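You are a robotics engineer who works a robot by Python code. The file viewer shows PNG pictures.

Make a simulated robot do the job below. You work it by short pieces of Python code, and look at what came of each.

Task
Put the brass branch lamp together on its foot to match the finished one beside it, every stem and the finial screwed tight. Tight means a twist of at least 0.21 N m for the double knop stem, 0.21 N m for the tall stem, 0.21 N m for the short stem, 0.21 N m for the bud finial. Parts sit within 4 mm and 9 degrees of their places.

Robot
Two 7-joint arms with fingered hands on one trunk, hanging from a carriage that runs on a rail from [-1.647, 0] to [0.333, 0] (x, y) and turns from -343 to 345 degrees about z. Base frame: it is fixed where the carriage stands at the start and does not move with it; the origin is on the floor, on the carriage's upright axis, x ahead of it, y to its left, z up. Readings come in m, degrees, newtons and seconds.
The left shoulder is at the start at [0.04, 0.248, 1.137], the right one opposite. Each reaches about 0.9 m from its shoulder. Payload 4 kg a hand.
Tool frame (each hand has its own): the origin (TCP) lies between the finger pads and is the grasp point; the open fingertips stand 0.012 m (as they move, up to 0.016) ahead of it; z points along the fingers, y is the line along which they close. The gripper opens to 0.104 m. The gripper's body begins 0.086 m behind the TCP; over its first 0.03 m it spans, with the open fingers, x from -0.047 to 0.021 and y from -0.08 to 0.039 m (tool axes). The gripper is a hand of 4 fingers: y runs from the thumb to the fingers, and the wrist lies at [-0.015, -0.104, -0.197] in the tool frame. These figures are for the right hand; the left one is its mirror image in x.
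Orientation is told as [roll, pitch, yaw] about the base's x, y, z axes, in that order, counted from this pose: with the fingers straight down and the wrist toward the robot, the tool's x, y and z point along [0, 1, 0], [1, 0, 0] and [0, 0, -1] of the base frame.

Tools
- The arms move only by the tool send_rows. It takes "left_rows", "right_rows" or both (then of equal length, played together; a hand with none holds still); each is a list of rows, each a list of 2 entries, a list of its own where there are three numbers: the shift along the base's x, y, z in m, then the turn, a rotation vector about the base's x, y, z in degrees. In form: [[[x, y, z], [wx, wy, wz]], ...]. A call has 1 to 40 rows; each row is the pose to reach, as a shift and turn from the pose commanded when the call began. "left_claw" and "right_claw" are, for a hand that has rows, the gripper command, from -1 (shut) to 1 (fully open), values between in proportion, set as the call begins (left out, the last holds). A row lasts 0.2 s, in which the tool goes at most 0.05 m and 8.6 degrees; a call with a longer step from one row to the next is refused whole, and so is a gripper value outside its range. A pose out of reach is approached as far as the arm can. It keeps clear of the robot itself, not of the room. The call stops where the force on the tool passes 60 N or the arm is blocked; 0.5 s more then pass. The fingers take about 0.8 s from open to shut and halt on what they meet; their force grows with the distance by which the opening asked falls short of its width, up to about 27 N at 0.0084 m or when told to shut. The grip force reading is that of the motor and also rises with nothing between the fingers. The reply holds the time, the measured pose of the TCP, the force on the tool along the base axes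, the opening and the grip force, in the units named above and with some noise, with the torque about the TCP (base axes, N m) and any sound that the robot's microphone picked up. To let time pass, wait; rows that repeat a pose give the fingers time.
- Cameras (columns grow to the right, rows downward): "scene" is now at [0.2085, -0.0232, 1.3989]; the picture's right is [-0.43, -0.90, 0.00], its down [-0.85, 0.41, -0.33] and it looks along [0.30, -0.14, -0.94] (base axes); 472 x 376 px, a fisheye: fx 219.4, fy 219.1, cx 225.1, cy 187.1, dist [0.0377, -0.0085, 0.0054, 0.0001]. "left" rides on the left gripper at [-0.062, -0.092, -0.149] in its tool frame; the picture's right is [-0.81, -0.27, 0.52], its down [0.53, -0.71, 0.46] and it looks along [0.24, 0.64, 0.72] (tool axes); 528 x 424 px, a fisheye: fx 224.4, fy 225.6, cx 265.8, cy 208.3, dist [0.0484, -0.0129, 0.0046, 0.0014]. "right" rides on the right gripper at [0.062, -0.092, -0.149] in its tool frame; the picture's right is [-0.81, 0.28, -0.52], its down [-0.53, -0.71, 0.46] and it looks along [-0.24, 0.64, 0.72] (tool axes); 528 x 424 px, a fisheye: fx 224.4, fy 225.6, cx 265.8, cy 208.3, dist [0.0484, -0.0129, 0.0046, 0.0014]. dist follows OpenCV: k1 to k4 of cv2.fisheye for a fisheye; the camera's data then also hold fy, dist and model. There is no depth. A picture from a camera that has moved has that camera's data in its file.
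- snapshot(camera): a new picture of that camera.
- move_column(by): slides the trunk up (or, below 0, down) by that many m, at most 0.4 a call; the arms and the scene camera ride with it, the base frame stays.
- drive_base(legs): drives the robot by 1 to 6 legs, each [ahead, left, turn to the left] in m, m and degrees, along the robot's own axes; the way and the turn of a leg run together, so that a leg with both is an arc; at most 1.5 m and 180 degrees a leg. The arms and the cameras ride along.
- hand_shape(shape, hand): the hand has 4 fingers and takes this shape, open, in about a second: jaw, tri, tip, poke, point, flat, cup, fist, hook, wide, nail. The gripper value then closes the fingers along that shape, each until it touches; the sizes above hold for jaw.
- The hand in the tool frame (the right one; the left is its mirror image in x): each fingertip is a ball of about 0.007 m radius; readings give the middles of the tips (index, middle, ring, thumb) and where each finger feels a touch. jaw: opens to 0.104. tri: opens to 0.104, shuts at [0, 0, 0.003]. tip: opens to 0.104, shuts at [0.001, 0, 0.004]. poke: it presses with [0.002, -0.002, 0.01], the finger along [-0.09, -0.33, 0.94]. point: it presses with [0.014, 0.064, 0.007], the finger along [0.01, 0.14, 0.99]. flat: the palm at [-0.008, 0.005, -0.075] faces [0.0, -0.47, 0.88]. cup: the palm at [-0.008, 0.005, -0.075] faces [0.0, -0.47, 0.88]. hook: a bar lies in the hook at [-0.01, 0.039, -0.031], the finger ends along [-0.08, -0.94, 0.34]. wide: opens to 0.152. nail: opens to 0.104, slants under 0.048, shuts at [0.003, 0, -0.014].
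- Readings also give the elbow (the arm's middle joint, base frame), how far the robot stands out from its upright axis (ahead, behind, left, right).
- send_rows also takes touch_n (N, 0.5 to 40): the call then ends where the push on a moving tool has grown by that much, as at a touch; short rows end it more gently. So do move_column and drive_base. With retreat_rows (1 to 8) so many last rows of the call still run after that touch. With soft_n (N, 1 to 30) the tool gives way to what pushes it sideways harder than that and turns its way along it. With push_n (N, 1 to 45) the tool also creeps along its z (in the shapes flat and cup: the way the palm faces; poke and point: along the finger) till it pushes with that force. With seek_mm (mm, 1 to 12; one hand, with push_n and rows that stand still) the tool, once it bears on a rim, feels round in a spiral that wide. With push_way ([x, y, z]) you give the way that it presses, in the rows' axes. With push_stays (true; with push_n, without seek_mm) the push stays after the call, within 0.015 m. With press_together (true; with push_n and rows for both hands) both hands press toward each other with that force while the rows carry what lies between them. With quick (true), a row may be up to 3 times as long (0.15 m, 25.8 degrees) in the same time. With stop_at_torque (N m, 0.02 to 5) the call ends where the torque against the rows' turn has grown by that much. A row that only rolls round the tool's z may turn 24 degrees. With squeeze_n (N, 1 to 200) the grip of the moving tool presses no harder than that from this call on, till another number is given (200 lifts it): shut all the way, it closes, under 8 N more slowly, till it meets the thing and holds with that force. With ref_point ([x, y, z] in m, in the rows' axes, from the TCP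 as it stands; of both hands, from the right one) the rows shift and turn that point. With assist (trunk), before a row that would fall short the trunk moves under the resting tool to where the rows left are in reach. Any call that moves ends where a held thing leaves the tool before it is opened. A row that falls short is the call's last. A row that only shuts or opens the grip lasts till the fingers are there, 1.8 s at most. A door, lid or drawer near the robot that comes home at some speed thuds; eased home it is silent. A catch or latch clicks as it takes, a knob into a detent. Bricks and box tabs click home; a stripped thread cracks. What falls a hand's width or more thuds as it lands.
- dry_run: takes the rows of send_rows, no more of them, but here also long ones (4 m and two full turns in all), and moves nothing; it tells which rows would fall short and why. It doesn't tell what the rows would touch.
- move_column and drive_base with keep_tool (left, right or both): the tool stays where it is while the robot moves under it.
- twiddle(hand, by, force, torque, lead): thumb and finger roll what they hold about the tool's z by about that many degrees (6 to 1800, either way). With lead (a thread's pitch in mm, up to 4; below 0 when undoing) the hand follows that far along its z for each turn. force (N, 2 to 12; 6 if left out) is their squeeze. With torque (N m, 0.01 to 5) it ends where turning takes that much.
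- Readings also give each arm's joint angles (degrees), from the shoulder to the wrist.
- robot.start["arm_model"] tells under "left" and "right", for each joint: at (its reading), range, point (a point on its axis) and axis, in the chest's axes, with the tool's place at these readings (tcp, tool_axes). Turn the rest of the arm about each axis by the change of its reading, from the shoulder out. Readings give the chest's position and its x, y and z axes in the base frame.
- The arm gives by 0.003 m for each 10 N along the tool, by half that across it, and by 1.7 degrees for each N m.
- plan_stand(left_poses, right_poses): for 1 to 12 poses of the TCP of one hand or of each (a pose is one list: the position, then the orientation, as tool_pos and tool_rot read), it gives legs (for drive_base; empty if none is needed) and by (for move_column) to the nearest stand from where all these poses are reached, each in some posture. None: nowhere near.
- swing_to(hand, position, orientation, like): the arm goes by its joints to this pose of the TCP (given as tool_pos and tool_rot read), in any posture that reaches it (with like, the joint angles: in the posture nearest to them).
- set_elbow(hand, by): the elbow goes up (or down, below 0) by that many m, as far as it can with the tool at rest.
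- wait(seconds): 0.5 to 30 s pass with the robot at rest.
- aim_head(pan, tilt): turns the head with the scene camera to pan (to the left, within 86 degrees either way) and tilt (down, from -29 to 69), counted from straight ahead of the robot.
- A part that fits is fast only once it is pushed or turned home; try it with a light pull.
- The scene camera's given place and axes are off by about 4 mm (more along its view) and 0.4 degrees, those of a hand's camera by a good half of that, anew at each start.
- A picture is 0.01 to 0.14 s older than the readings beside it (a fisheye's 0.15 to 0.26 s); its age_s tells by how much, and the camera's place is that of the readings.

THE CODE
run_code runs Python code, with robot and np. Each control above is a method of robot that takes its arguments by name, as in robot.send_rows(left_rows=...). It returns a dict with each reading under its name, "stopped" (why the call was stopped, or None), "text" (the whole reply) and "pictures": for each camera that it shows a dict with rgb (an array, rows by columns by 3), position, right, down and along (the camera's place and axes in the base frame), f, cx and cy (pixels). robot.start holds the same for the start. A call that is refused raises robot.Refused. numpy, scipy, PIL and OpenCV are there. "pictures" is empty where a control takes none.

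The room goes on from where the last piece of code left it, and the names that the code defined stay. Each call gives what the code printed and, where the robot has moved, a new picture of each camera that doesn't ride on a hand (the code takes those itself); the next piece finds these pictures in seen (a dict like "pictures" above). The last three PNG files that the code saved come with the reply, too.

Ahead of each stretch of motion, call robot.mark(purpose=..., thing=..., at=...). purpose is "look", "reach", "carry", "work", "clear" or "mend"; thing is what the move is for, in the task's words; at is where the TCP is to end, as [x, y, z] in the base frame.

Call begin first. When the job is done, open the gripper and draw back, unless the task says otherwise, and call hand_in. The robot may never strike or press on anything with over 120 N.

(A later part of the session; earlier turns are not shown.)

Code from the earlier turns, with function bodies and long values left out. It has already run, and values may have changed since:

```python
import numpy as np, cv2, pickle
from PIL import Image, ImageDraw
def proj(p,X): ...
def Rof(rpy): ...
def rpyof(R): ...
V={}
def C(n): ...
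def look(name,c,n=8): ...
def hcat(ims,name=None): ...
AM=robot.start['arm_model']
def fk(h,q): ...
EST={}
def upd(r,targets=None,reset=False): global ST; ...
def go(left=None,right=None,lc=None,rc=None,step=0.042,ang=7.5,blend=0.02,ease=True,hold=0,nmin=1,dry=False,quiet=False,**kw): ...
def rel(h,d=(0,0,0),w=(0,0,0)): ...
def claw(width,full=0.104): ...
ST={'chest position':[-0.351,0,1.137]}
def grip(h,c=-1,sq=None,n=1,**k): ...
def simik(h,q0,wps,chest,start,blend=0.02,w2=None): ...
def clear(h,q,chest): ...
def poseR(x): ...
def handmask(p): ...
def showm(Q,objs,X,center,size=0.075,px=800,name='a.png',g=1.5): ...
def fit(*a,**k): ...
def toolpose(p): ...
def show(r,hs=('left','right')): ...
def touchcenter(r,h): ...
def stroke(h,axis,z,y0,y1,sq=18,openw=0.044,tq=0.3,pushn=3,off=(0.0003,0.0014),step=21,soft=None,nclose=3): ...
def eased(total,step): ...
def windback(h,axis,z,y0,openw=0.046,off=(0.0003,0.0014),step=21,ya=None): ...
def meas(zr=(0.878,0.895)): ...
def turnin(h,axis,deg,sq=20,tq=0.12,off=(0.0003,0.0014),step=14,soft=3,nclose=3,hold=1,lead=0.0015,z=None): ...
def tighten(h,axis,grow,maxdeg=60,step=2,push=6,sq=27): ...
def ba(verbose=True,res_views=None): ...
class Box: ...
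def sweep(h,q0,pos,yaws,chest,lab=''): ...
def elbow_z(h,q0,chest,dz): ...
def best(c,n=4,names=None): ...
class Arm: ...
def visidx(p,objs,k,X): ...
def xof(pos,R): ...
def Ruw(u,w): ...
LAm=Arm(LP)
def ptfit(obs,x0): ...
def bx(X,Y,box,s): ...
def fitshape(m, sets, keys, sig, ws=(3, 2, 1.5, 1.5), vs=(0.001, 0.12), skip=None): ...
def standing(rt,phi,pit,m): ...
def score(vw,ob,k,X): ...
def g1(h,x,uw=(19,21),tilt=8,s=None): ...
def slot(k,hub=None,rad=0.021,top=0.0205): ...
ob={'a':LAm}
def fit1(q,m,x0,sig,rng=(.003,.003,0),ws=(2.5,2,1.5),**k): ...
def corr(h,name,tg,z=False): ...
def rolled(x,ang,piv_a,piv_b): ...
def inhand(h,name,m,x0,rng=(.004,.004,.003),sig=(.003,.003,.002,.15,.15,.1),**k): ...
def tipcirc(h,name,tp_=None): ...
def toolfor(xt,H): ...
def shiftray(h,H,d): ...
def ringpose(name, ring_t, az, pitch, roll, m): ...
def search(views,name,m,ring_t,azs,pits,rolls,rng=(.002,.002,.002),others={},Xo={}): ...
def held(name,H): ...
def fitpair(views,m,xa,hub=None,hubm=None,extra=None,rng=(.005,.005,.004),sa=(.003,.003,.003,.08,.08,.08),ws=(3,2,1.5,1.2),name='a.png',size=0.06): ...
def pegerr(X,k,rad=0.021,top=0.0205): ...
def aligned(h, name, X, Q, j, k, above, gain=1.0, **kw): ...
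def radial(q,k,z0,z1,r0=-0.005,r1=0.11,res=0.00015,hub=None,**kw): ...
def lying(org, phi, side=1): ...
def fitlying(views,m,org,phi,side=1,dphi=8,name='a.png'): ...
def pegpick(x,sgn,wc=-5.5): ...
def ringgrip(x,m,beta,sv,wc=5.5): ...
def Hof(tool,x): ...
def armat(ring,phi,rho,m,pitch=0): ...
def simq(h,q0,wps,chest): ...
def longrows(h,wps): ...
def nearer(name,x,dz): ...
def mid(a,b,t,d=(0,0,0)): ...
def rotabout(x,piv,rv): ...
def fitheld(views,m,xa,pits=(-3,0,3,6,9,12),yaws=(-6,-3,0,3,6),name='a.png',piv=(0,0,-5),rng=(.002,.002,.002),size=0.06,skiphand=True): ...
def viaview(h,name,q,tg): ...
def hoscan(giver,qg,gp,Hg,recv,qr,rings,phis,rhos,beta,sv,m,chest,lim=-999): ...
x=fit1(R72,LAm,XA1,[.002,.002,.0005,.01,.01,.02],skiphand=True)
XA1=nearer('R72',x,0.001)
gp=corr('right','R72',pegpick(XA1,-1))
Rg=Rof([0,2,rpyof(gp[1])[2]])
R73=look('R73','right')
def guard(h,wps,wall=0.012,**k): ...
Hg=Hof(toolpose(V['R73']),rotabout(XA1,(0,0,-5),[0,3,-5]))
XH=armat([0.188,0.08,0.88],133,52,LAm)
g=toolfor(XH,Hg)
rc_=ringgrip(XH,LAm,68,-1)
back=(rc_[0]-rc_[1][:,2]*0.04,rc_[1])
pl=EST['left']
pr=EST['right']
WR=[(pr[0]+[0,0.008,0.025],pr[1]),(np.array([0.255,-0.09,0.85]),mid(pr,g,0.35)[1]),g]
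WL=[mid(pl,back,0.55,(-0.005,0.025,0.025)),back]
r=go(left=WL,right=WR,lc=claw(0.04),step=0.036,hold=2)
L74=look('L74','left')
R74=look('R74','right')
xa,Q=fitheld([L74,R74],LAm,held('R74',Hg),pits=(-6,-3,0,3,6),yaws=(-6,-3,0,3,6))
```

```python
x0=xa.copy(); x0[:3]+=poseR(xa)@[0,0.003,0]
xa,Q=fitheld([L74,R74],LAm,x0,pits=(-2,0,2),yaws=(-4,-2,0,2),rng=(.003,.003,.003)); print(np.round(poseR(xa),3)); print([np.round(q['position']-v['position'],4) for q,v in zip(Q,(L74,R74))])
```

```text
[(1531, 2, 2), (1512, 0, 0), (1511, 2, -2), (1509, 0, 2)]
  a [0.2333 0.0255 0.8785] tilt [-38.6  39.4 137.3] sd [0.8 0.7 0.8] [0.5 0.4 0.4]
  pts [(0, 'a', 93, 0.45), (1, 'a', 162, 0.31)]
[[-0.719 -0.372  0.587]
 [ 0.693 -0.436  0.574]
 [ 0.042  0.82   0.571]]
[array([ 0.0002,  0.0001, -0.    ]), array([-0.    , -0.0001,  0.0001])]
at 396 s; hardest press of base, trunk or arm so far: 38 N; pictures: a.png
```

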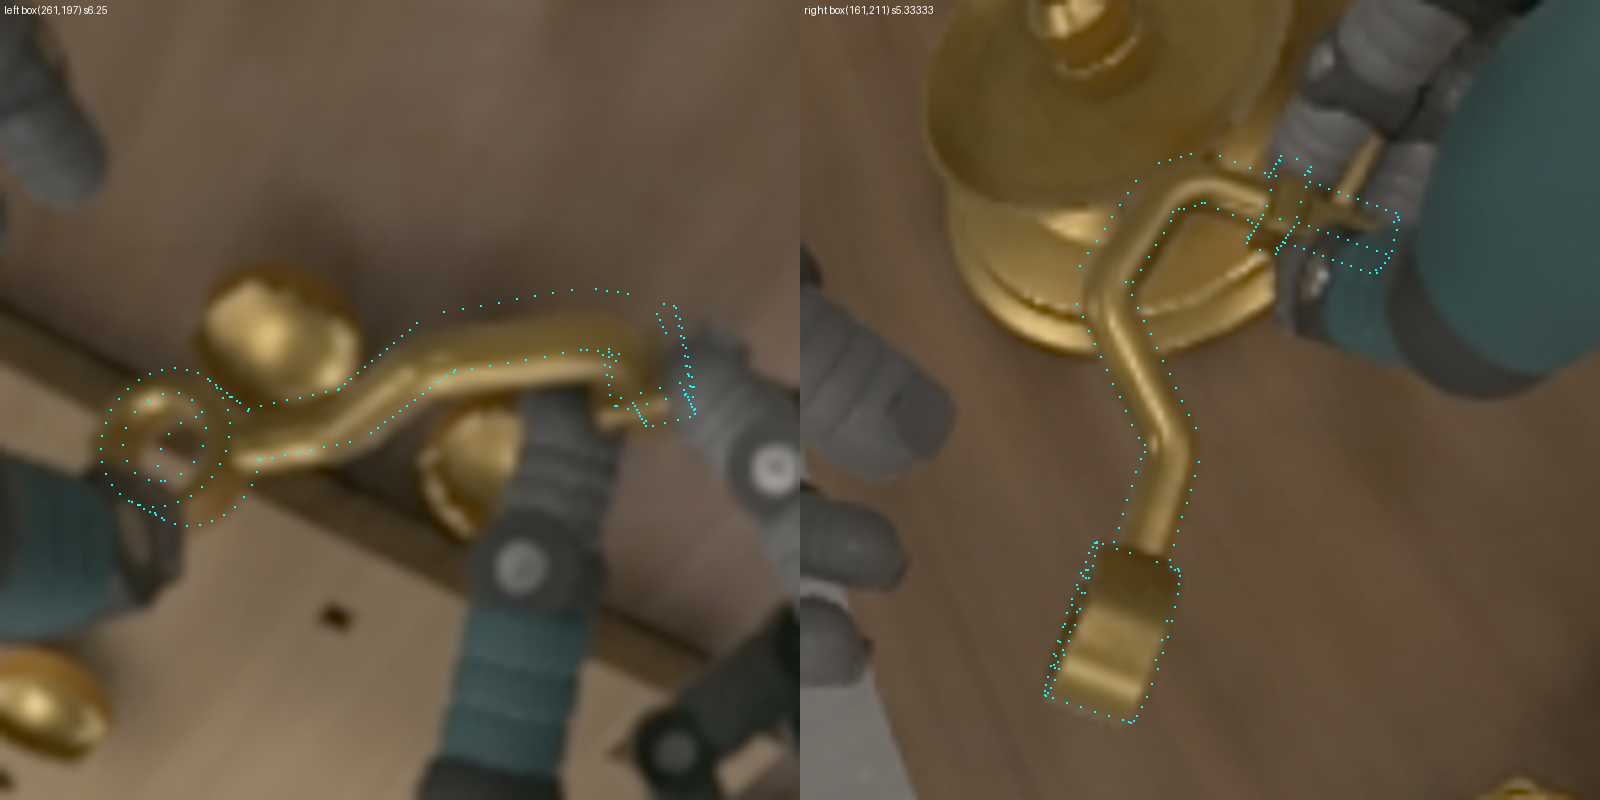

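```python
B=((261,197),6.25); Ra=poseR(xa)
mp=[(70.8,0,12.2),(43.1,0,5.8),(23.9,0,23.5),(4.8,0,19.8)]
obs=[(L74,m,bx(*uv,*B)) for m,uv in zip(mp,[(160,440),(335,432),(418,365),(606,350)])]+[(R74,m,proj(R74,xa[:3]+Ra@np.array(m)/1e3)) for m in mp+[(0,0,-17)]]
x0=ptfit(obs,xa)
X,Q=fit([L74,R74],ob,{'a':x0},{'a':[.002,.002,.002,.07,.07,.07]},ws=(1.5,1.5,1.2),skiphand=True); xa=X['a']
showm(Q,ob,X,xa[:3]+poseR(xa)@[0.035,0,0.003],size=0.06,px=800,name='a.png')
hcat([Image.fromarray(np.clip((cv2.resize(handmask(q)*0+q['br'],None,fx=1.6,fy=1.6))*160,0,255).astype(np.uint8)).convert('RGB') for q in(L74,R74)],'b.png')
```

```text
[0.2313 0.0248 0.8815] [-36.9  38.  135.1] [-0.4  0.6  1.7 -0.9  2.7  0.3 -3.7 -0.5 -0.7  1.1 -0.2  0.5 -0.1 -0.5  0.3 -1.1  0.7 -0.3]
  a [0.2313 0.025  0.8819] tilt [-38.8  39.5 135.5] sd [0.8 0.7 0.8] [0.5 0.4 0.3]
  pts [(0, 'a', 110, 0.32), (1, 'a', 152, 0.3)]
at 396 s; hardest press of base, trunk or arm so far: 38 N; pictures: a.png, b.png
```

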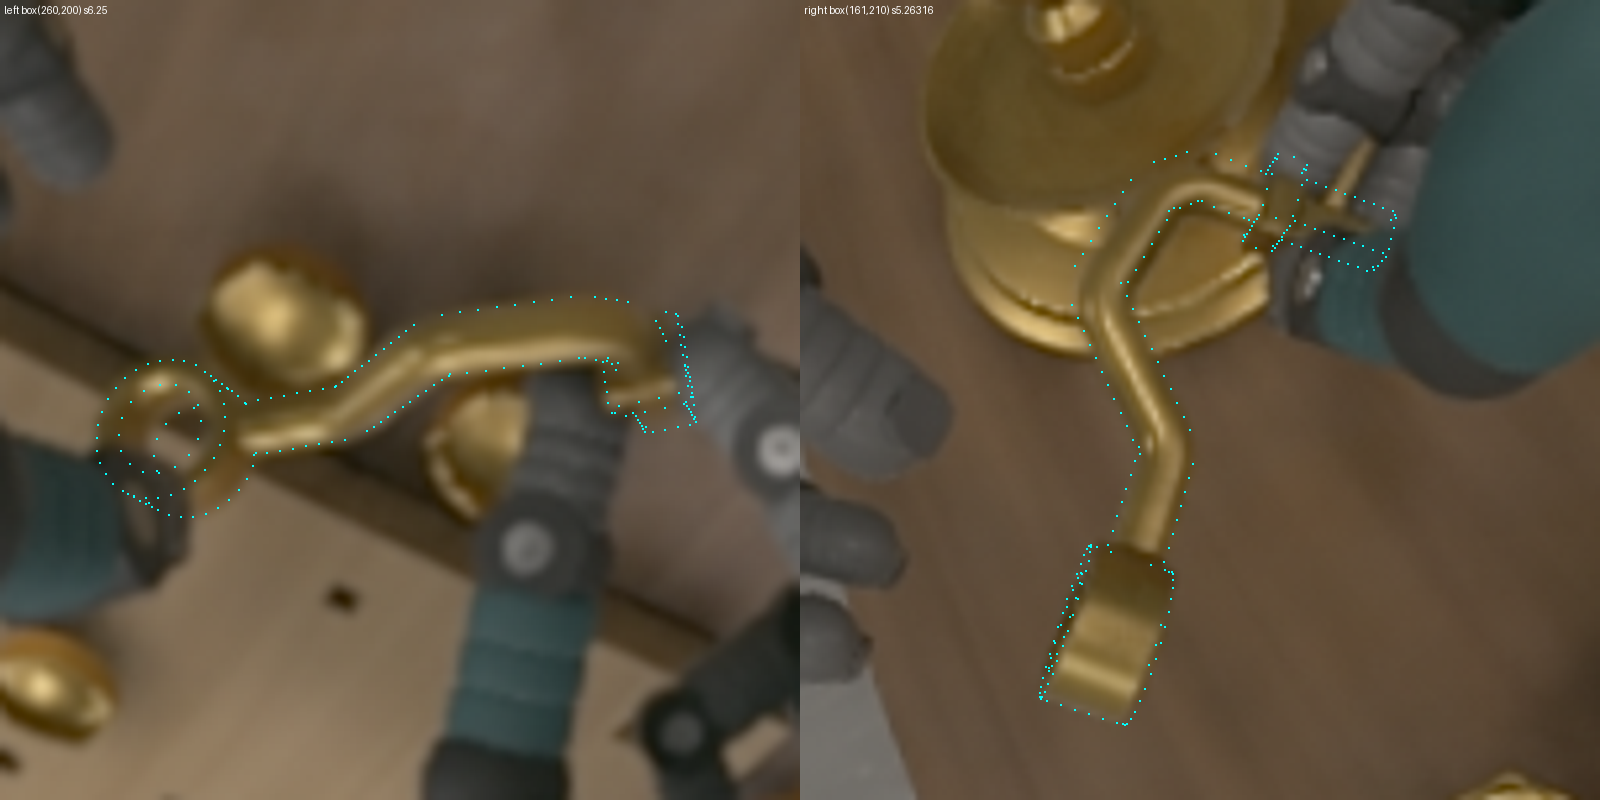

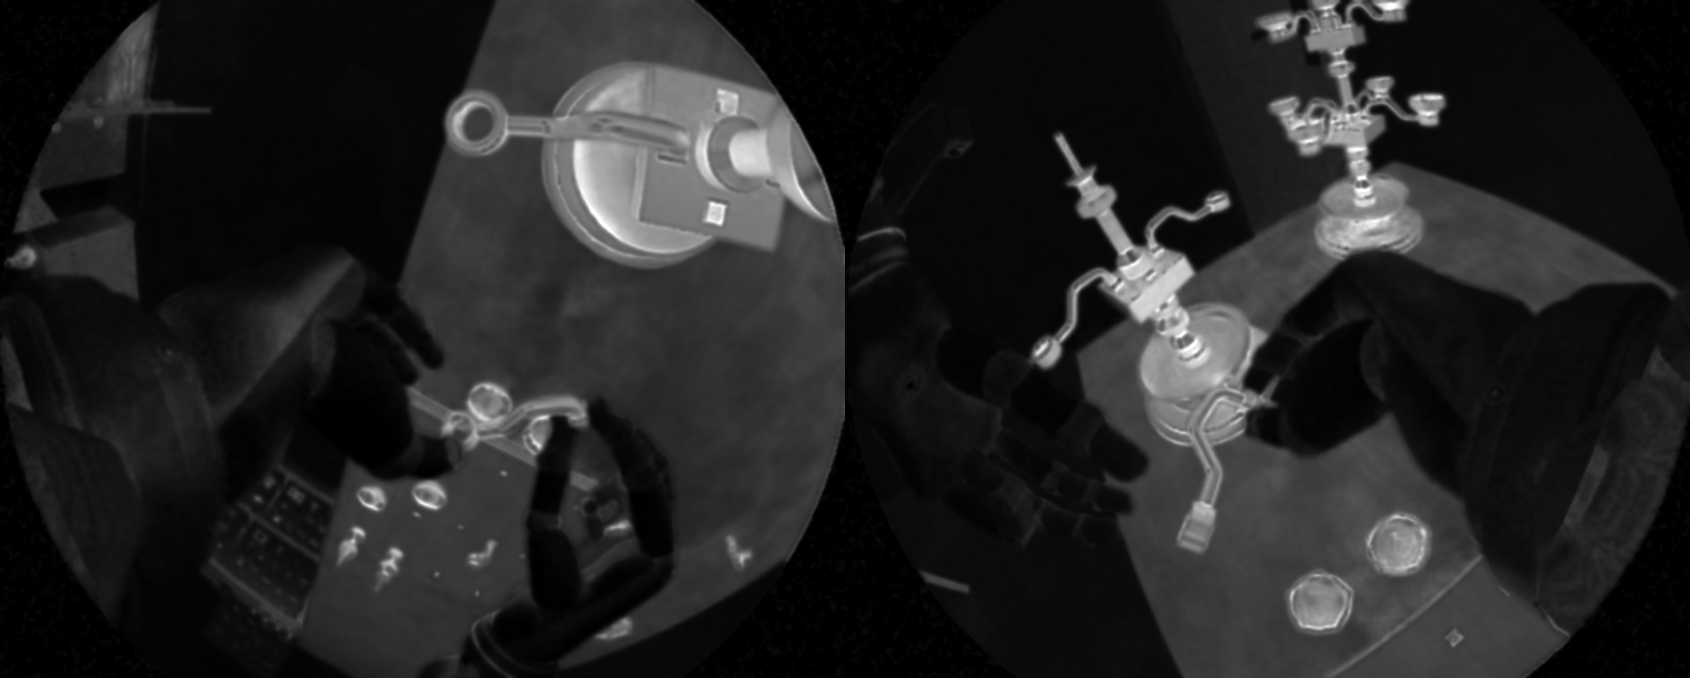

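```python
def grads(p):
    if 'G3' not in p:
        a=cv2.GaussianBlur((np.sqrt(np.maximum(p['rgb'],0))*16).astype(np.float32),(0,0),.6); handmask(p)
        okm=(cv2.dilate((p['br']>0.55).astype(np.uint8),np.ones((3,3)))>0)
        a=np.stack([a.mean(2)*0.45,np.clip(p['br'],0.3,0.85)*32,a[...,2]*0],2).astype(np.float32)
        p['G']=np.concatenate([cv2.Sobel(a,cv2.CV_32F,1,0,ksize=3)/8,cv2.Sobel(a,cv2.CV_32F,0,1,ksize=3)/8],2)*okm[...,None]; p['G3']=1
rc_=viaview('left','L74',Q[0],ringgrip(xa,LAm,68,-1,wc=6.0)); print(rc_[0],rpyof(rc_[1])); guard('left',[rc_])
robot.mark(purpose='reach',thing='long arm, by the ring',at=[float(v) for v in rc_[0]])
r=go(left=[(rc_[0]-rc_[1][:,2]*0.022,rc_[1]),rc_],step=0.014,blend=0.008,hold=2)
L75=look('L75','left'); R75=look('R75','right')
xa,Q=fitheld([L75,R75],LAm,xa,pits=(-2,0,2),yaws=(-2,0,2),rng=(.003,.003,.003))
def ringintool(name,q,xa,m):
    tp,tR=toolpose(V[name]); tp=tp+(q['position']-C(name)['position']); H=Hof((tp,tR),xa); print('ring in tool',np.round((H[0]+H[1]@[m.par['uc']/1e3,0,.0065])*1e3,1),np.round(H[1][:,2],3)); return H
HL=ringintool('L75',Q[0],xa,LAm)
```

```text
[0.1866 0.0815 0.8867] [29.506  49.2272 81.2855]
left clr [0.528 0.193 0.253] q [  21.    9.  -34.   67.   33. -100.   87.] elb [-0.03   0.28   1.171] margin j6 13 min|j6| 100
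t 397.8 stopped: None chest [-0.2073, 0.0002, 1.4642]
  left [0.1882, 0.0804, 0.8875] [29.1, 49.3, 81.0] F [-0.5, -0.4, 0.2] T [0.0, -0.01, -0.02] w 0.0383 g 0.0 tri q [22.8, 12.6, -39.8, 67.6, 40.1, -97.8, 91.2] elb [-0.0183, 0.2971, 1.1771]
  > left_mean force: [0.4, 0.0, -0.21]
  > left joints allow a turn about the tool's z of: [140.0, -40.0]
[(1145, 2, 0), (1140, 2, -2), (1060, 0, 0), (1060, 0, 2)]
  a [0.2304 0.0282 0.8814] tilt [-40.3  38.4 136.1] sd [0.8 0.7 0.8] [0.5 0.4 0.3]
  pts [(0, 'a', 123, 0.43), (1, 'a', 116, 0.38)]
ring in tool [1.8 2.3 5. ] [ 0.016  0.013 -1.   ]
at 398 s; hardest press of base, trunk or arm so far: 38 N; pictures: scene, a.png
```

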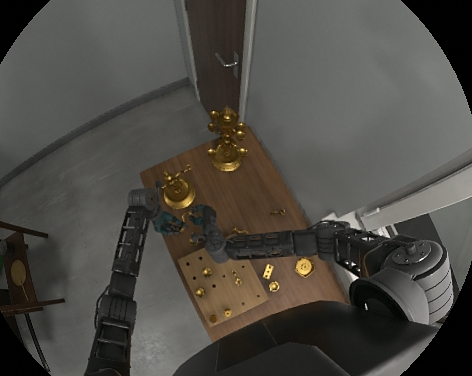

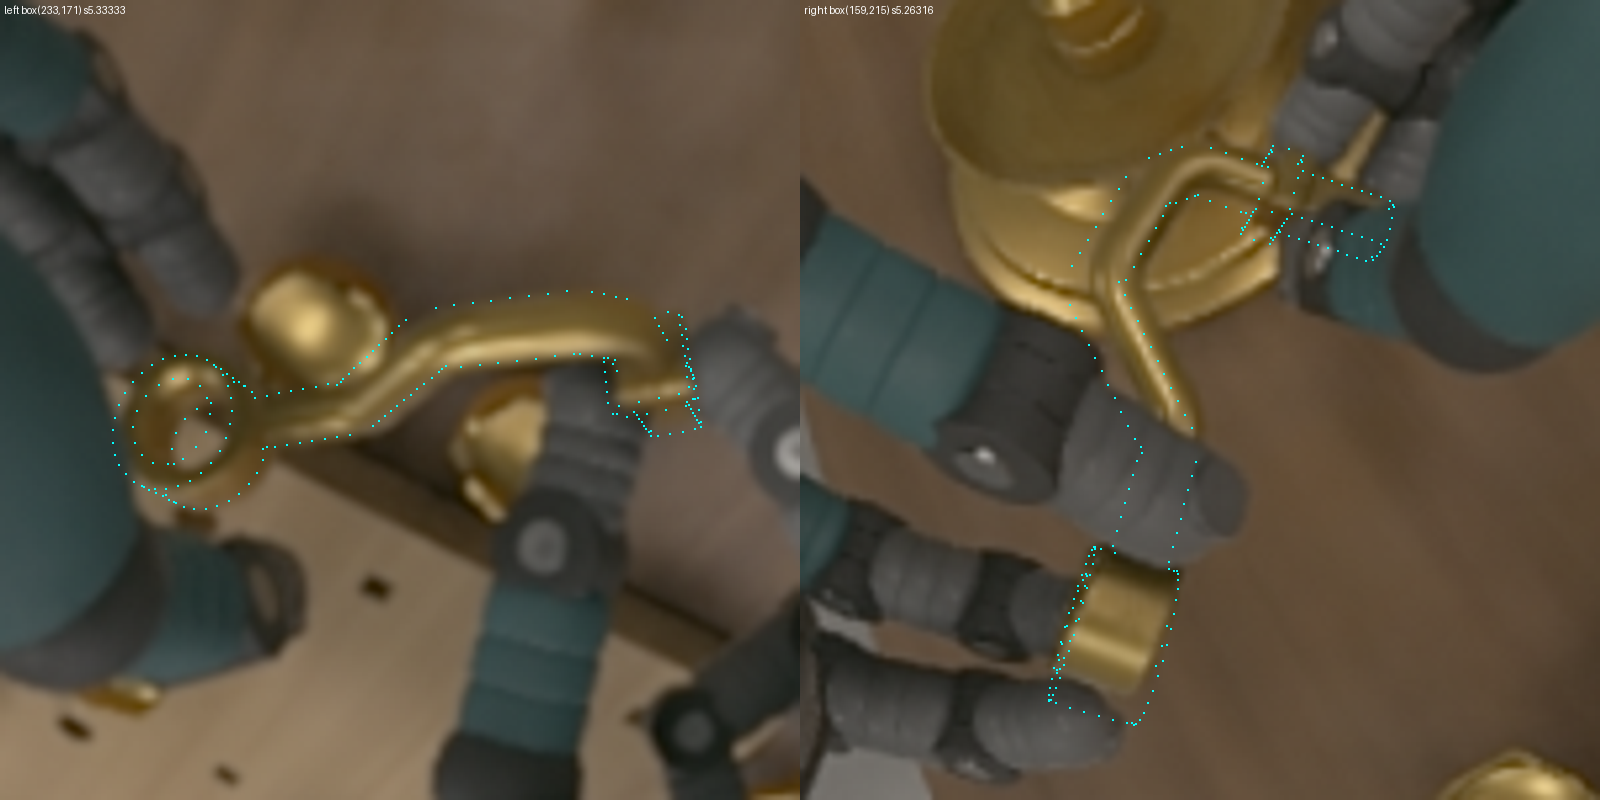

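```python
d=EST['left'][1]@np.array([0.0013,0.0016,0.0015]); row=[[float(v) for v in d],[0,0,0]]
r=robot.send_rows(left_rows=[row,row],left_claw=-1,squeeze_n=9); upd(r,{'left':rel('left',d)}); show(r,('left',))
if r['left_finger_force']<7: r=grip('left',-1,sq=9)
print(r['left_fingertips'])
if r['left_width']>0.009 and r['left_finger_force']>5:
    robot.mark(purpose='clear',thing='long arm',at=[float(v) for v in EST['right'][0]-EST['right'][1][:,2]*0.04])
    r=grip('right',claw(0.03)); print(r['left_fingertips'],r['left_width'])
L76=look('L76','left'); R76=look('R76','right')
xa,Q=fitheld([L76,R76],LAm,xa,pits=(-6,-4,-2,0,2),yaws=(-6,-4,-2,0,2,4,6),piv=(71,0,6)); HL=ringintool('L76',Q[0],xa,LAm)
```

```text
t 398.7 stopped: None chest [-0.2074, 0.0002, 1.4642]
  left [0.1857, 0.0821, 0.8856] [29.1, 49.3, 81.0] F [-0.9, 0.5, 0.0] T [0.02, 0.0, 0.0] w 0.0168 g 0.1 tri q [22.5, 12.7, -39.8, 67.7, 40.0, -97.5, 91.1] elb [-0.0195, 0.2989, 1.1755]
  > left_touch: [[-0.007, 0.0094, 0.0048], -, -, [-0.003, -0.0107, 0.0027]]
  > left joints allow a turn about the tool's z of: [140.0, -40.0]
t 399.5 stopped: None chest [-0.2074, 0.0002, 1.4642]
  left [0.1858, 0.0822, 0.8856] [29.1, 49.3, 81.0] F [0.2, -0.5, 0.9] T [0.01, -0.03, -0.03] w 0.0135 g 6.0 tri q [22.5, 12.7, -39.8, 67.7, 40.0, -97.5, 91.1] elb [-0.0195, 0.2989, 1.1755]
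  > left_mean force: [-0.41, 0.23, 0.04]
  > left_touch: [[-0.0075, 0.0073, 0.0048], [0.0052, 0.0081, 0.0043], -, [-0.0021, -0.0112, 0.0026]]
  > left joints allow a turn about the tool's z of: [140.0, -40.0]
  tips [[-0.0097, 0.0134, 0.0049], [0.0086, 0.0114, 0.0037], [0.025, -0.0067, -0.0581], [-0.0002, -0.0163, 0.0025]]
[[-0.0097, 0.0134, 0.0049], [0.0086, 0.0114, 0.0037], [0.025, -0.0067, -0.0581], [-0.0002, -0.0163, 0.0025]]
t 400.7 stopped: None chest [-0.2074, 0.0002, 1.4642]
  right [0.2261, 0.018, 0.8775] [47.7, 4.5, -47.7] F [0.2, -0.4, 0.1] T [0.0, -0.01, -0.01] w 0.03 g 0.1 tri q [12.9, 15.6, -73.4, 80.6, -41.7, -60.7, 159.6] elb [-0.0903, -0.3097, 1.1523]
  > right_mean force: [0.19, -0.37, -0.32]
  > right joints allow a turn about the tool's z of: [110.0, -220.0]
  tips [[0.0096, 0.0216, 0.0038], [-0.0081, 0.023, 0.0042], [-0.0249, -0.007, -0.0561], [-0.0006, -0.0236, 0.0035]]
[[-0.0097, 0.0131, 0.0051], [0.0101, 0.0101, 0.0026], [0.0251, -0.0048, -0.065], [0.0003, -0.0155, 0.0024]] 0.0109
[(787, 0, 2), (786, 0, 4), (784, -2, 0), (782, -4, 2)]
  a [0.231  0.0279 0.8783] tilt [-38.4  36.4 137.9] sd [0.8 0.7 0.9] [0.5 0.5 0.3]
  pts [(0, 'a', 115, 0.34), (1, 'a', 97, 0.41)]
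ring in tool [0.7 1.  3.8] [ 0.039 -0.03  -0.999]
at 401 s; hardest press of base, trunk or arm so far: 38 N; pictures: scene, a.png
```

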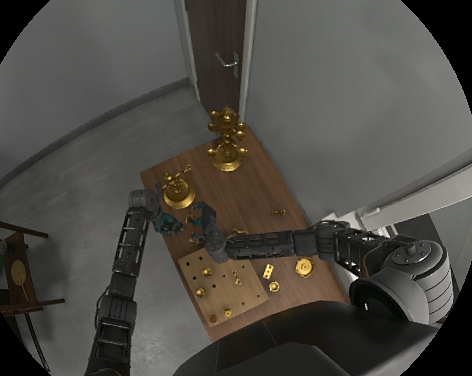

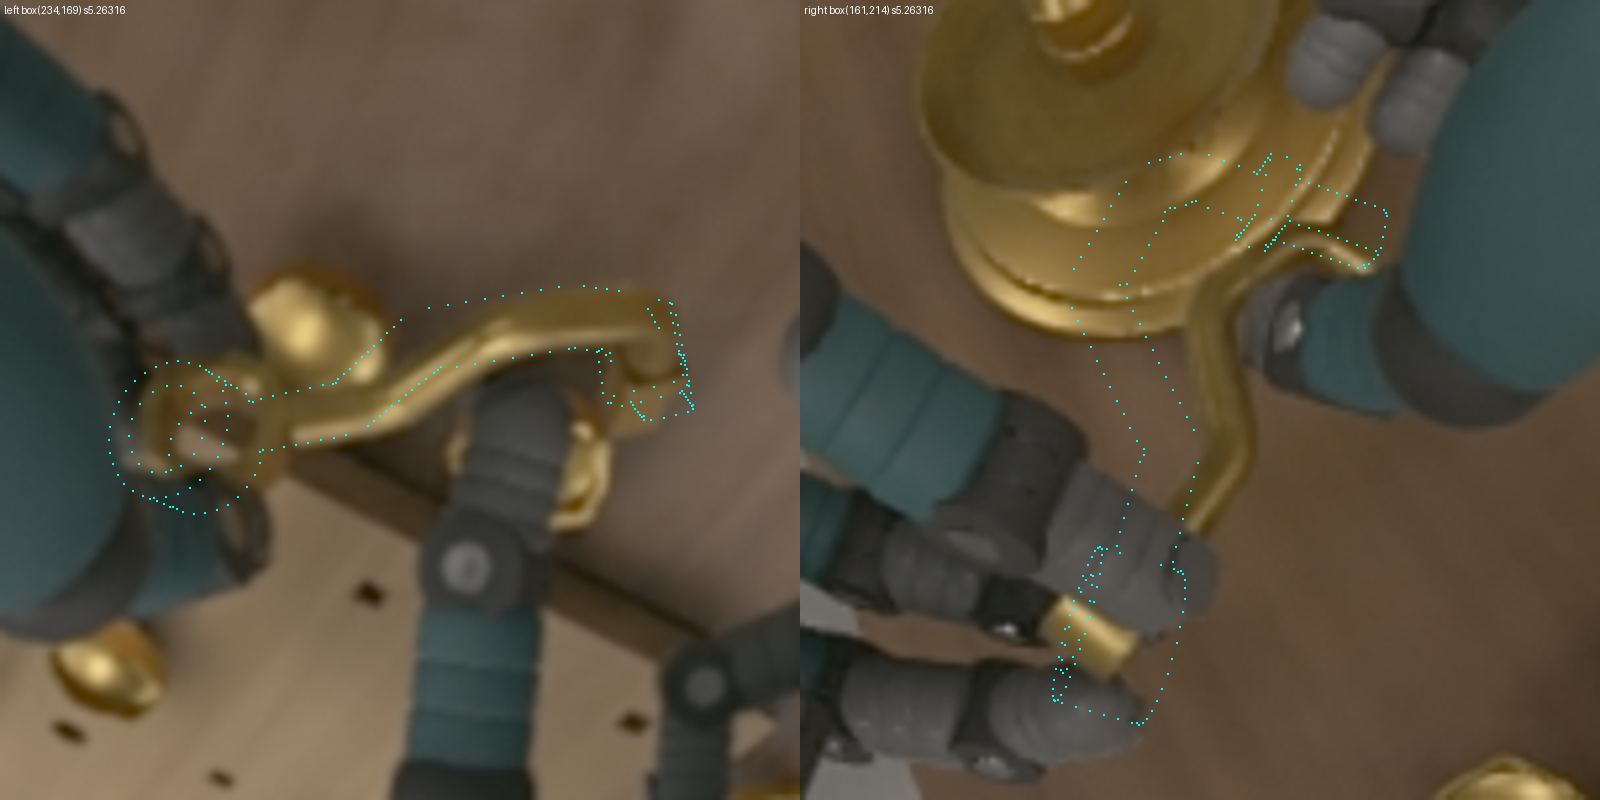

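```python
xa,Q=fitheld([L76,R76],LAm,xa,pits=(-28,-24,-20,-16,-12),yaws=(-6,-3,0,3,6),piv=(71,0,6),rng=(.003,.003,.003)); HL=ringintool('L76',Q[0],xa,LAm)
print(np.round(poseR(xa),3),ST['left_touch'],ST['left_finger_force'],ST['left_force'],ST['right_force'])
tp,tR=toolpose(V['R76'])
for m in((4.8,0,19.8),(14,0,22),(23.9,0,23.5),(33,0,15),(0,0,0)): print(m,np.round((xa[:3]+poseR(xa)@np.array(m)/1e3-tp)@tR*1e3,1))
```

```text
[(871, -20, 6), (846, -16, 6), (784, -24, 6), (760, -12, 6)]
  a [0.2176 0.0197 0.856 ] tilt [-22.8  54.8 135.4] sd [0.8 0.7 0.9] [0.5 0.5 0.3]
  pts [(0, 'a', 150, 0.41), (1, 'a', 59, 0.29)]
ring in tool [-2.8 -0.3  4.6] [-0.313 -0.095 -0.945]
[[-0.537 -0.284  0.794]
 [ 0.775 -0.539  0.33 ]
 [ 0.334  0.793  0.51 ]] [[-0.009, 0.0076, 0.0058], [0.0044, 0.0063, 0.0049], None, [-0.0002, -0.0111, 0.0032]] 5.7 [0.2, -0.2, -0.2] [0.2, -0.4, 0.1]
(4.8, 0, 19.8) [ 1.  -4.8 14.8]
(14, 0, 22) [  5.6 -13.   14.5]
(23.9, 0, 23.5) [  9.8 -22.1  14. ]
(33, 0, 15) [  4.4 -33.   11.2]
(0, 0, 0) [-18.9  -5.2  10.3]
at 401 s; hardest press of base, trunk or arm so far: 38 N; pictures: a.png
```

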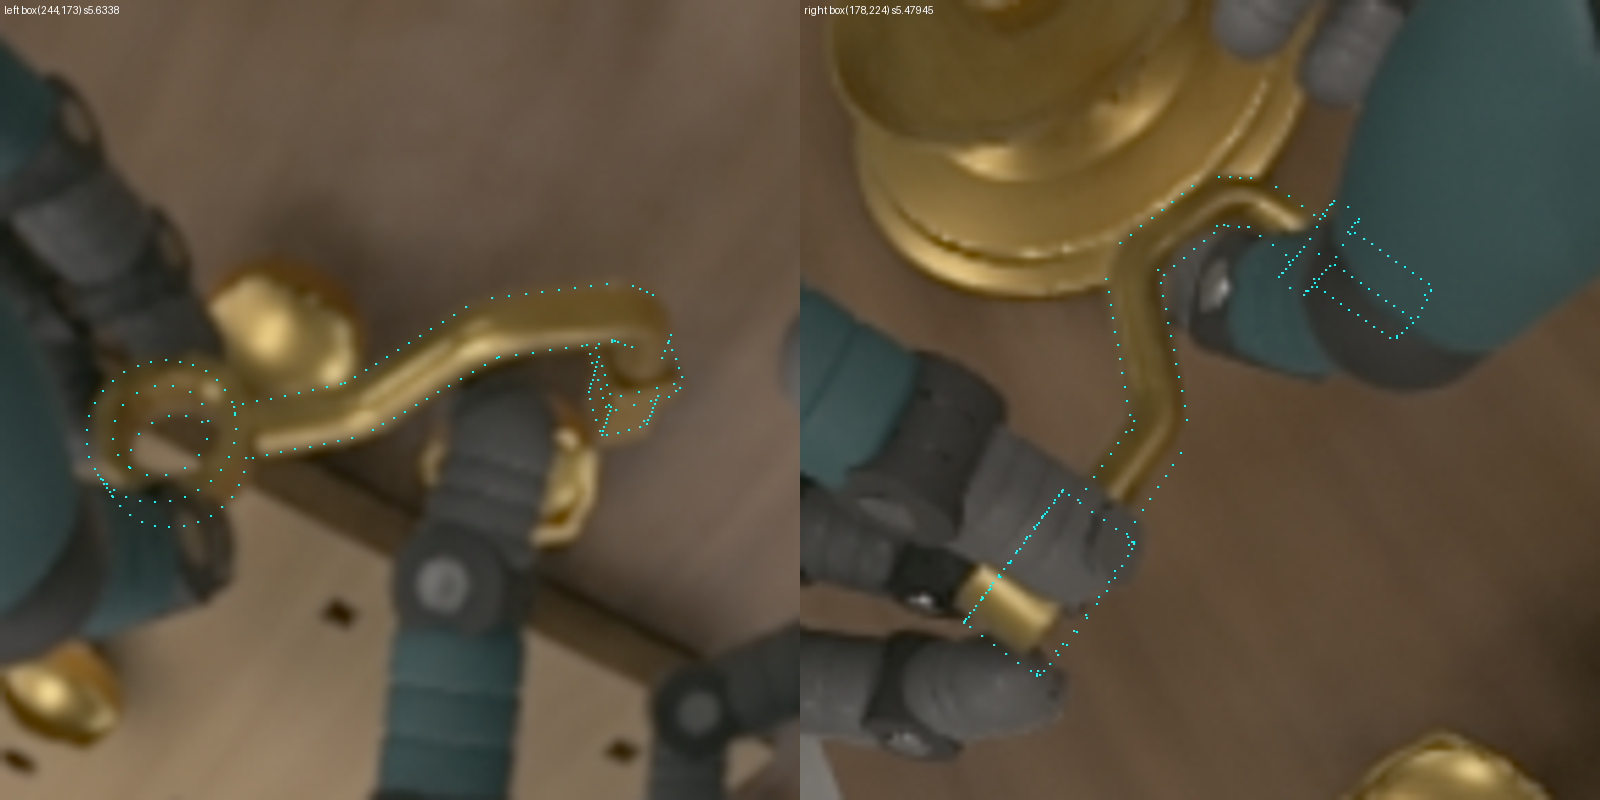

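```python
robot.mark(purpose='mend',thing='long arm in the left hand',at=[float(v) for v in EST['left'][0]])
r=grip('left',-1,sq=13,n=3)
L77=look('L77','left'); R77=look('R77','right')
xa,Q=fitheld([L77,R77],LAm,xa,pits=(-3,0,3,6,9),yaws=(-6,-3,0,3,6),piv=(71,0,6),rng=(.002,.002,.002)); HL=ringintool('L77',Q[0],xa,LAm)
```

```text
t 401.4 stopped: None chest [-0.2074, 0.0002, 1.4642]
  left [0.1857, 0.0821, 0.8854] [29.2, 49.3, 81.2] F [-0.3, 0.4, -0.5] T [0.0, 0.03, 0.0] w 0.0124 g 8.9 tri q [22.6, 12.7, -39.9, 67.6, 40.0, -97.5, 91.2] elb [-0.0195, 0.2989, 1.1755]
  > left_mean force: [0.05, 0.06, -0.04]
  > left_touch: [[-0.008, 0.0072, 0.004], [0.0059, 0.0058, 0.0056], -, [-0.0013, -0.0099, 0.0027]]
  > left joints allow a turn about the tool's z of: [140.0, -40.0]
  tips [[-0.009, 0.0125, 0.0038], [0.0093, 0.0092, 0.003], [0.0249, -0.004, -0.0659], [0.0003, -0.0155, 0.0024]]
[(967, 0, 0), (919, 0, 3), (875, -3, 3), (868, 0, -3)]
  a [0.2191 0.0204 0.8571] tilt [-24.4  57.1 136. ] sd [0.8 0.7 0.8] [0.5 0.4 0.3]
  pts [(0, 'a', 148, 0.33), (1, 'a', 75, 0.28)]
ring in tool [-3.1 -0.5  2.7] [-0.331 -0.051 -0.942]
at 401 s; hardest press of base, trunk or arm so far: 38 N; pictures: scene, a.png
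```

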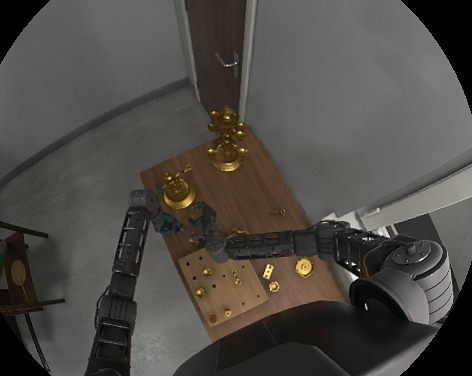

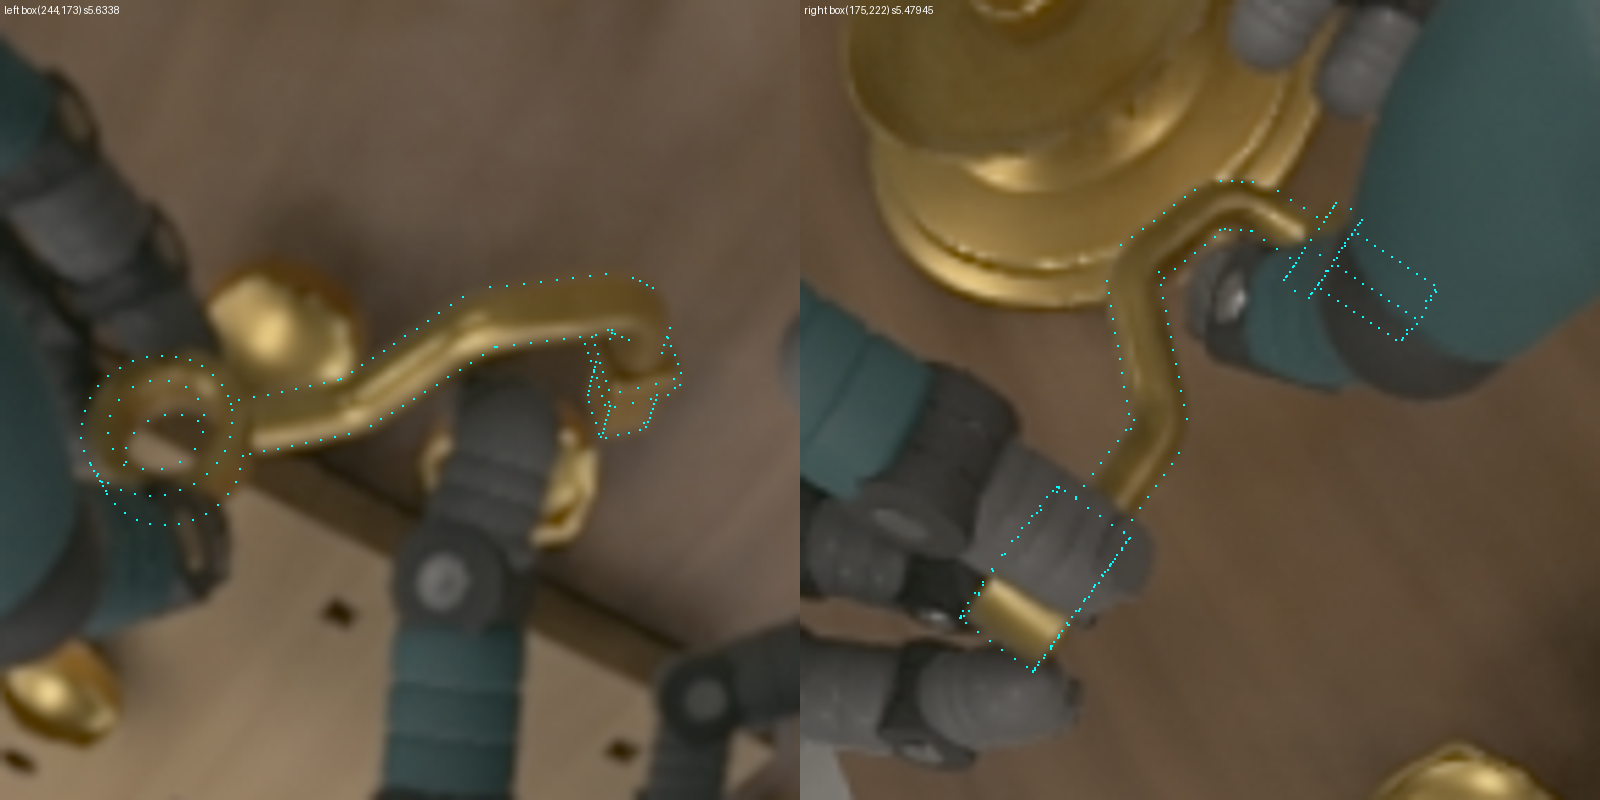

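```python
tpR,tRR=toolpose(V['R77']); tpR=tpR+(Q[1]['position']-R77['position']); tpL,tRL=toolpose(V['L77'])
th=np.array(ST['right_fingertips'][3]); th0=tpR+tRR@th
Ra=poseR(xa); wt=-tRL[:,2]; ax=np.cross(Ra[:,2],wt); ang=np.degrees(np.arcsin(np.linalg.norm(ax))); print('to level',ang,Ra.T@ax/np.linalg.norm(ax))
xt=rotabout(xa,(70.8,0,6.5),[0,21,0])
P=lambda x,m:x[:3]+poseR(x)@np.array(m)/1e3
print('thumb in arm frame',np.round(Ra.T@(th0-xa[:3])*1e3,1))
way=[P(xa,(19,8,7)),P(xa,(19,0,7)),P(rotabout(xa,(70.8,0,6.5),[0,10,0]),(20,0,11.7)),P(xt,(20,0,11.7))]
pr=EST['right']; WR=[(pr[0]+(w_-th0),pr[1]) for w_ in way]; print([np.round((w_-th0)@tRR*1e3,1) for w_ in way])
guard('right',WR)
r=go(right=WR,left=[EST['left']],step=0.007,blend=0.003,hold=2,touch_n=4,squeeze_n=10); print(r['left_fingertips'])
L78=look('L78','left'); R78=look('R78','right')
xa,Q=fitheld([L78,R78],LAm,xt,pits=(-9,-6,-3,0,3),yaws=(-6,-3,0,3,6),piv=(71,0,6),rng=(.003,.003,.003)); HL=ringintool('L78',Q[0],xa,LAm)
```

```text
to level 19.596792655702107 [-0.0454  0.999  -0.    ]
thumb in arm frame [23.4  8.2  7.9]
[array([-2.1,  4. ,  0.3]), array([-4.2,  2.7,  7.9]), array([ 9. ,  3.5, 11.6]), array([18.4,  2.5, 13.9])]
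right clr [0.067 0.114 0.274] q [ 15.  13. -73.  78. -40. -60. 158.] elb [-0.076 -0.293  1.154] margin j7 12 min|j6| 60
t 403.5 stopped: None chest [-0.2071, 0.0012, 1.4646]
  left [0.186, 0.0822, 0.8855] [29.2, 49.3, 81.2] F [0.7, 0.8, -0.3] T [-0.02, 0.02, 0.04] w 0.0115 g 7.0 tri q [22.6, 12.7, -39.8, 67.5, 40.0, -97.4, 91.1] elb [-0.0195, 0.2989, 1.1755]
  right [0.2455, 0.0299, 0.8812] [47.8, 4.4, -47.6] F [-1.6, 0.3, -1.3] T [0.0, -0.02, 0.02] w 0.0305 g 0.1 tri q [15.2, 13.0, -73.2, 77.4, -40.1, -60.1, 158.8] elb [-0.0755, -0.2948, 1.1551]
  > left_mean force: [0.58, 0.49, -0.15]
  > left_touch: [[-0.0089, 0.0079, 0.0046], [0.0033, 0.0064, 0.0025], -, [-0.0006, -0.0109, 0.0039]]
  > right_mean force: [-0.55, -0.1, -0.43]
  > right_touch: [-, -, -, [0.005, -0.024, 0.0068]]
  > left joints allow a turn about the tool's z of: [140.0, -40.0]
  > right joints allow a turn about the tool's z of: [110.0, -210.0]
[[-0.009, 0.0125, 0.0038], [0.0078, 0.0096, 0.0031], [0.0249, -0.004, -0.0659], [0.0003, -0.0155, 0.0024]]
[(940, 0, 3), (914, 0, 0), (912, 3, 0), (896, 3, 3)]
  a [0.239  0.032  0.8681] tilt [-41.6  38.1 149.7] sd [0.7 0.7 0.8] [0.6 0.4 0.3]
  pts [(0, 'a', 161, 0.38), (1, 'a', 86, 0.27)]
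ring in tool [-3.  -1.   3.2] [ 0.029  0.031 -0.999]
at 404 s; hardest press of base, trunk or arm so far: 38 N; pictures: scene, a.png
```

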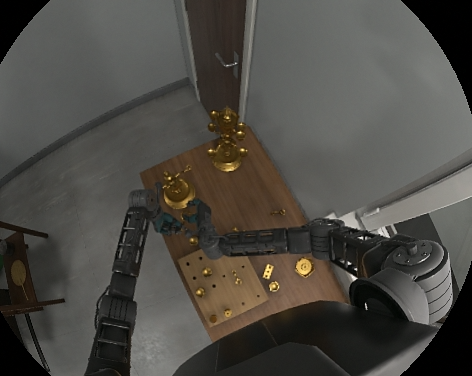

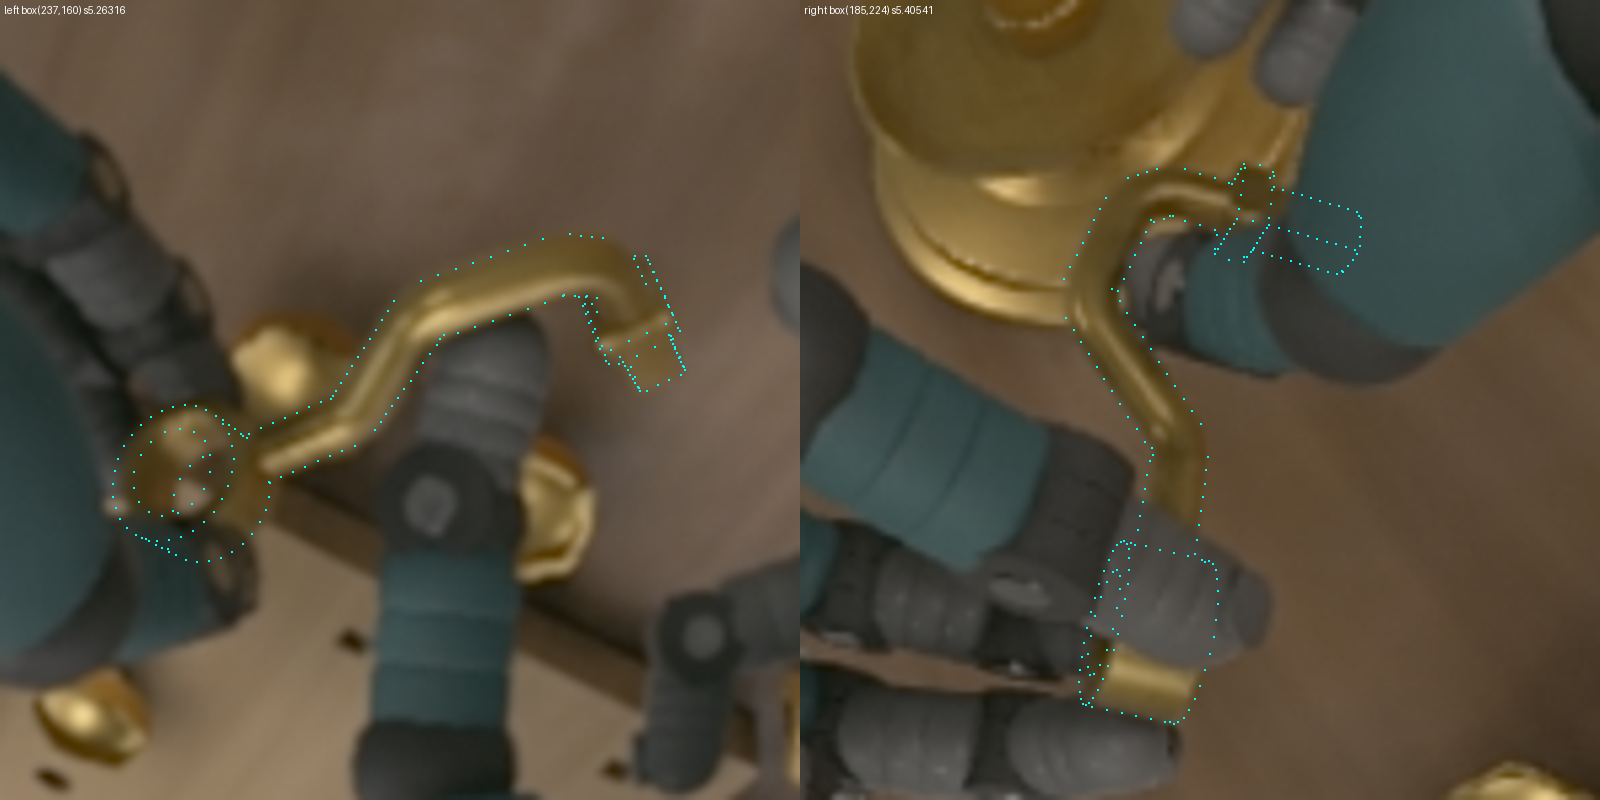

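```python
r=grip('left',-1,sq=14,n=4)
Ra=poseR(xa)
r=go(right=[rel('right',Ra@[-0.001,0.003,-0.006])],step=0.003,hold=2); print(r['left_fingertips'],r['left_finger_force'],r['left_touch'])
L79=look('L79','left'); R79=look('R79','right')
xa,Q=fitheld([L79,R79],LAm,xa,pits=(-9,-6,-3,0,3),yaws=(-6,-3,0,3,6),piv=(71,0,6),rng=(.002,.002,.002)); HL=ringintool('L79',Q[0],xa,LAm); print('u in tool',np.round(HL[1][:,0],2))
```

```text
t 404.4 stopped: None chest [-0.2071, 0.0012, 1.4646]
  left [0.1859, 0.0822, 0.8855] [29.2, 49.3, 81.2] F [1.4, 0.2, -0.7] T [0.03, 0.02, 0.01] w 0.0123 g 10.1 tri q [22.6, 12.7, -39.8, 67.5, 40.0, -97.4, 91.1] elb [-0.0195, 0.2989, 1.1755]
  > left_mean force: [0.48, -0.17, -0.18]
  > left_touch: [[-0.0086, 0.0089, 0.0038], [0.0037, 0.0055, 0.0035], -, [-0.0017, -0.0103, 0.0023]]
  > left joints allow a turn about the tool's z of: [140.0, -40.0]
  tips [[-0.0075, 0.013, 0.0041], [0.0078, 0.0096, 0.0031], [0.0249, -0.004, -0.0659], [0.0003, -0.0155, 0.0024]]
t 405.7 stopped: None chest [-0.2072, 0.0012, 1.4646]
  right [0.2413, 0.024, 0.8815] [47.7, 4.4, -47.7] F [-0.2, -0.2, -1.2] T [0.0, -0.02, 0.01] w 0.0296 g 0.1 tri q [14.6, 14.1, -73.1, 78.4, -40.3, -60.0, 158.9] elb [-0.0803, -0.2985, 1.155]
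  > right_mean force: [-0.27, 0.01, -0.01]
  > right_touch: [-, -, -, [0.0042, -0.0252, 0.0119]]
  > right joints allow a turn about the tool's z of: [110.0, -210.0]
[[-0.0075, 0.013, 0.0041], [0.0078, 0.0096, 0.0031], [0.0249, -0.004, -0.0659], [0.0003, -0.0155, 0.0024]] 9.5 [[-0.0066, 0.0086, 0.0039], [0.0039, 0.0057, 0.003], None, [0.0003, -0.0097, 0.0029]]
[(925, -6, 0), (869, -3, 0), (864, -9, 0), (857, -6, 3)]
  a [0.233  0.028  0.8628] tilt [-38.7  45.3 146.3] sd [0.8 0.7 0.8] [0.6 0.4 0.3]
  pts [(0, 'a', 162, 0.41), (1, 'a', 66, 0.27)]
ring in tool [-2.8  0.4  4.6] [-0.087  0.042 -0.995]
u in tool [ 0.98  0.16 -0.08]
at 406 s; hardest press of base, trunk or arm so far: 38 N; pictures: scene, a.png
```

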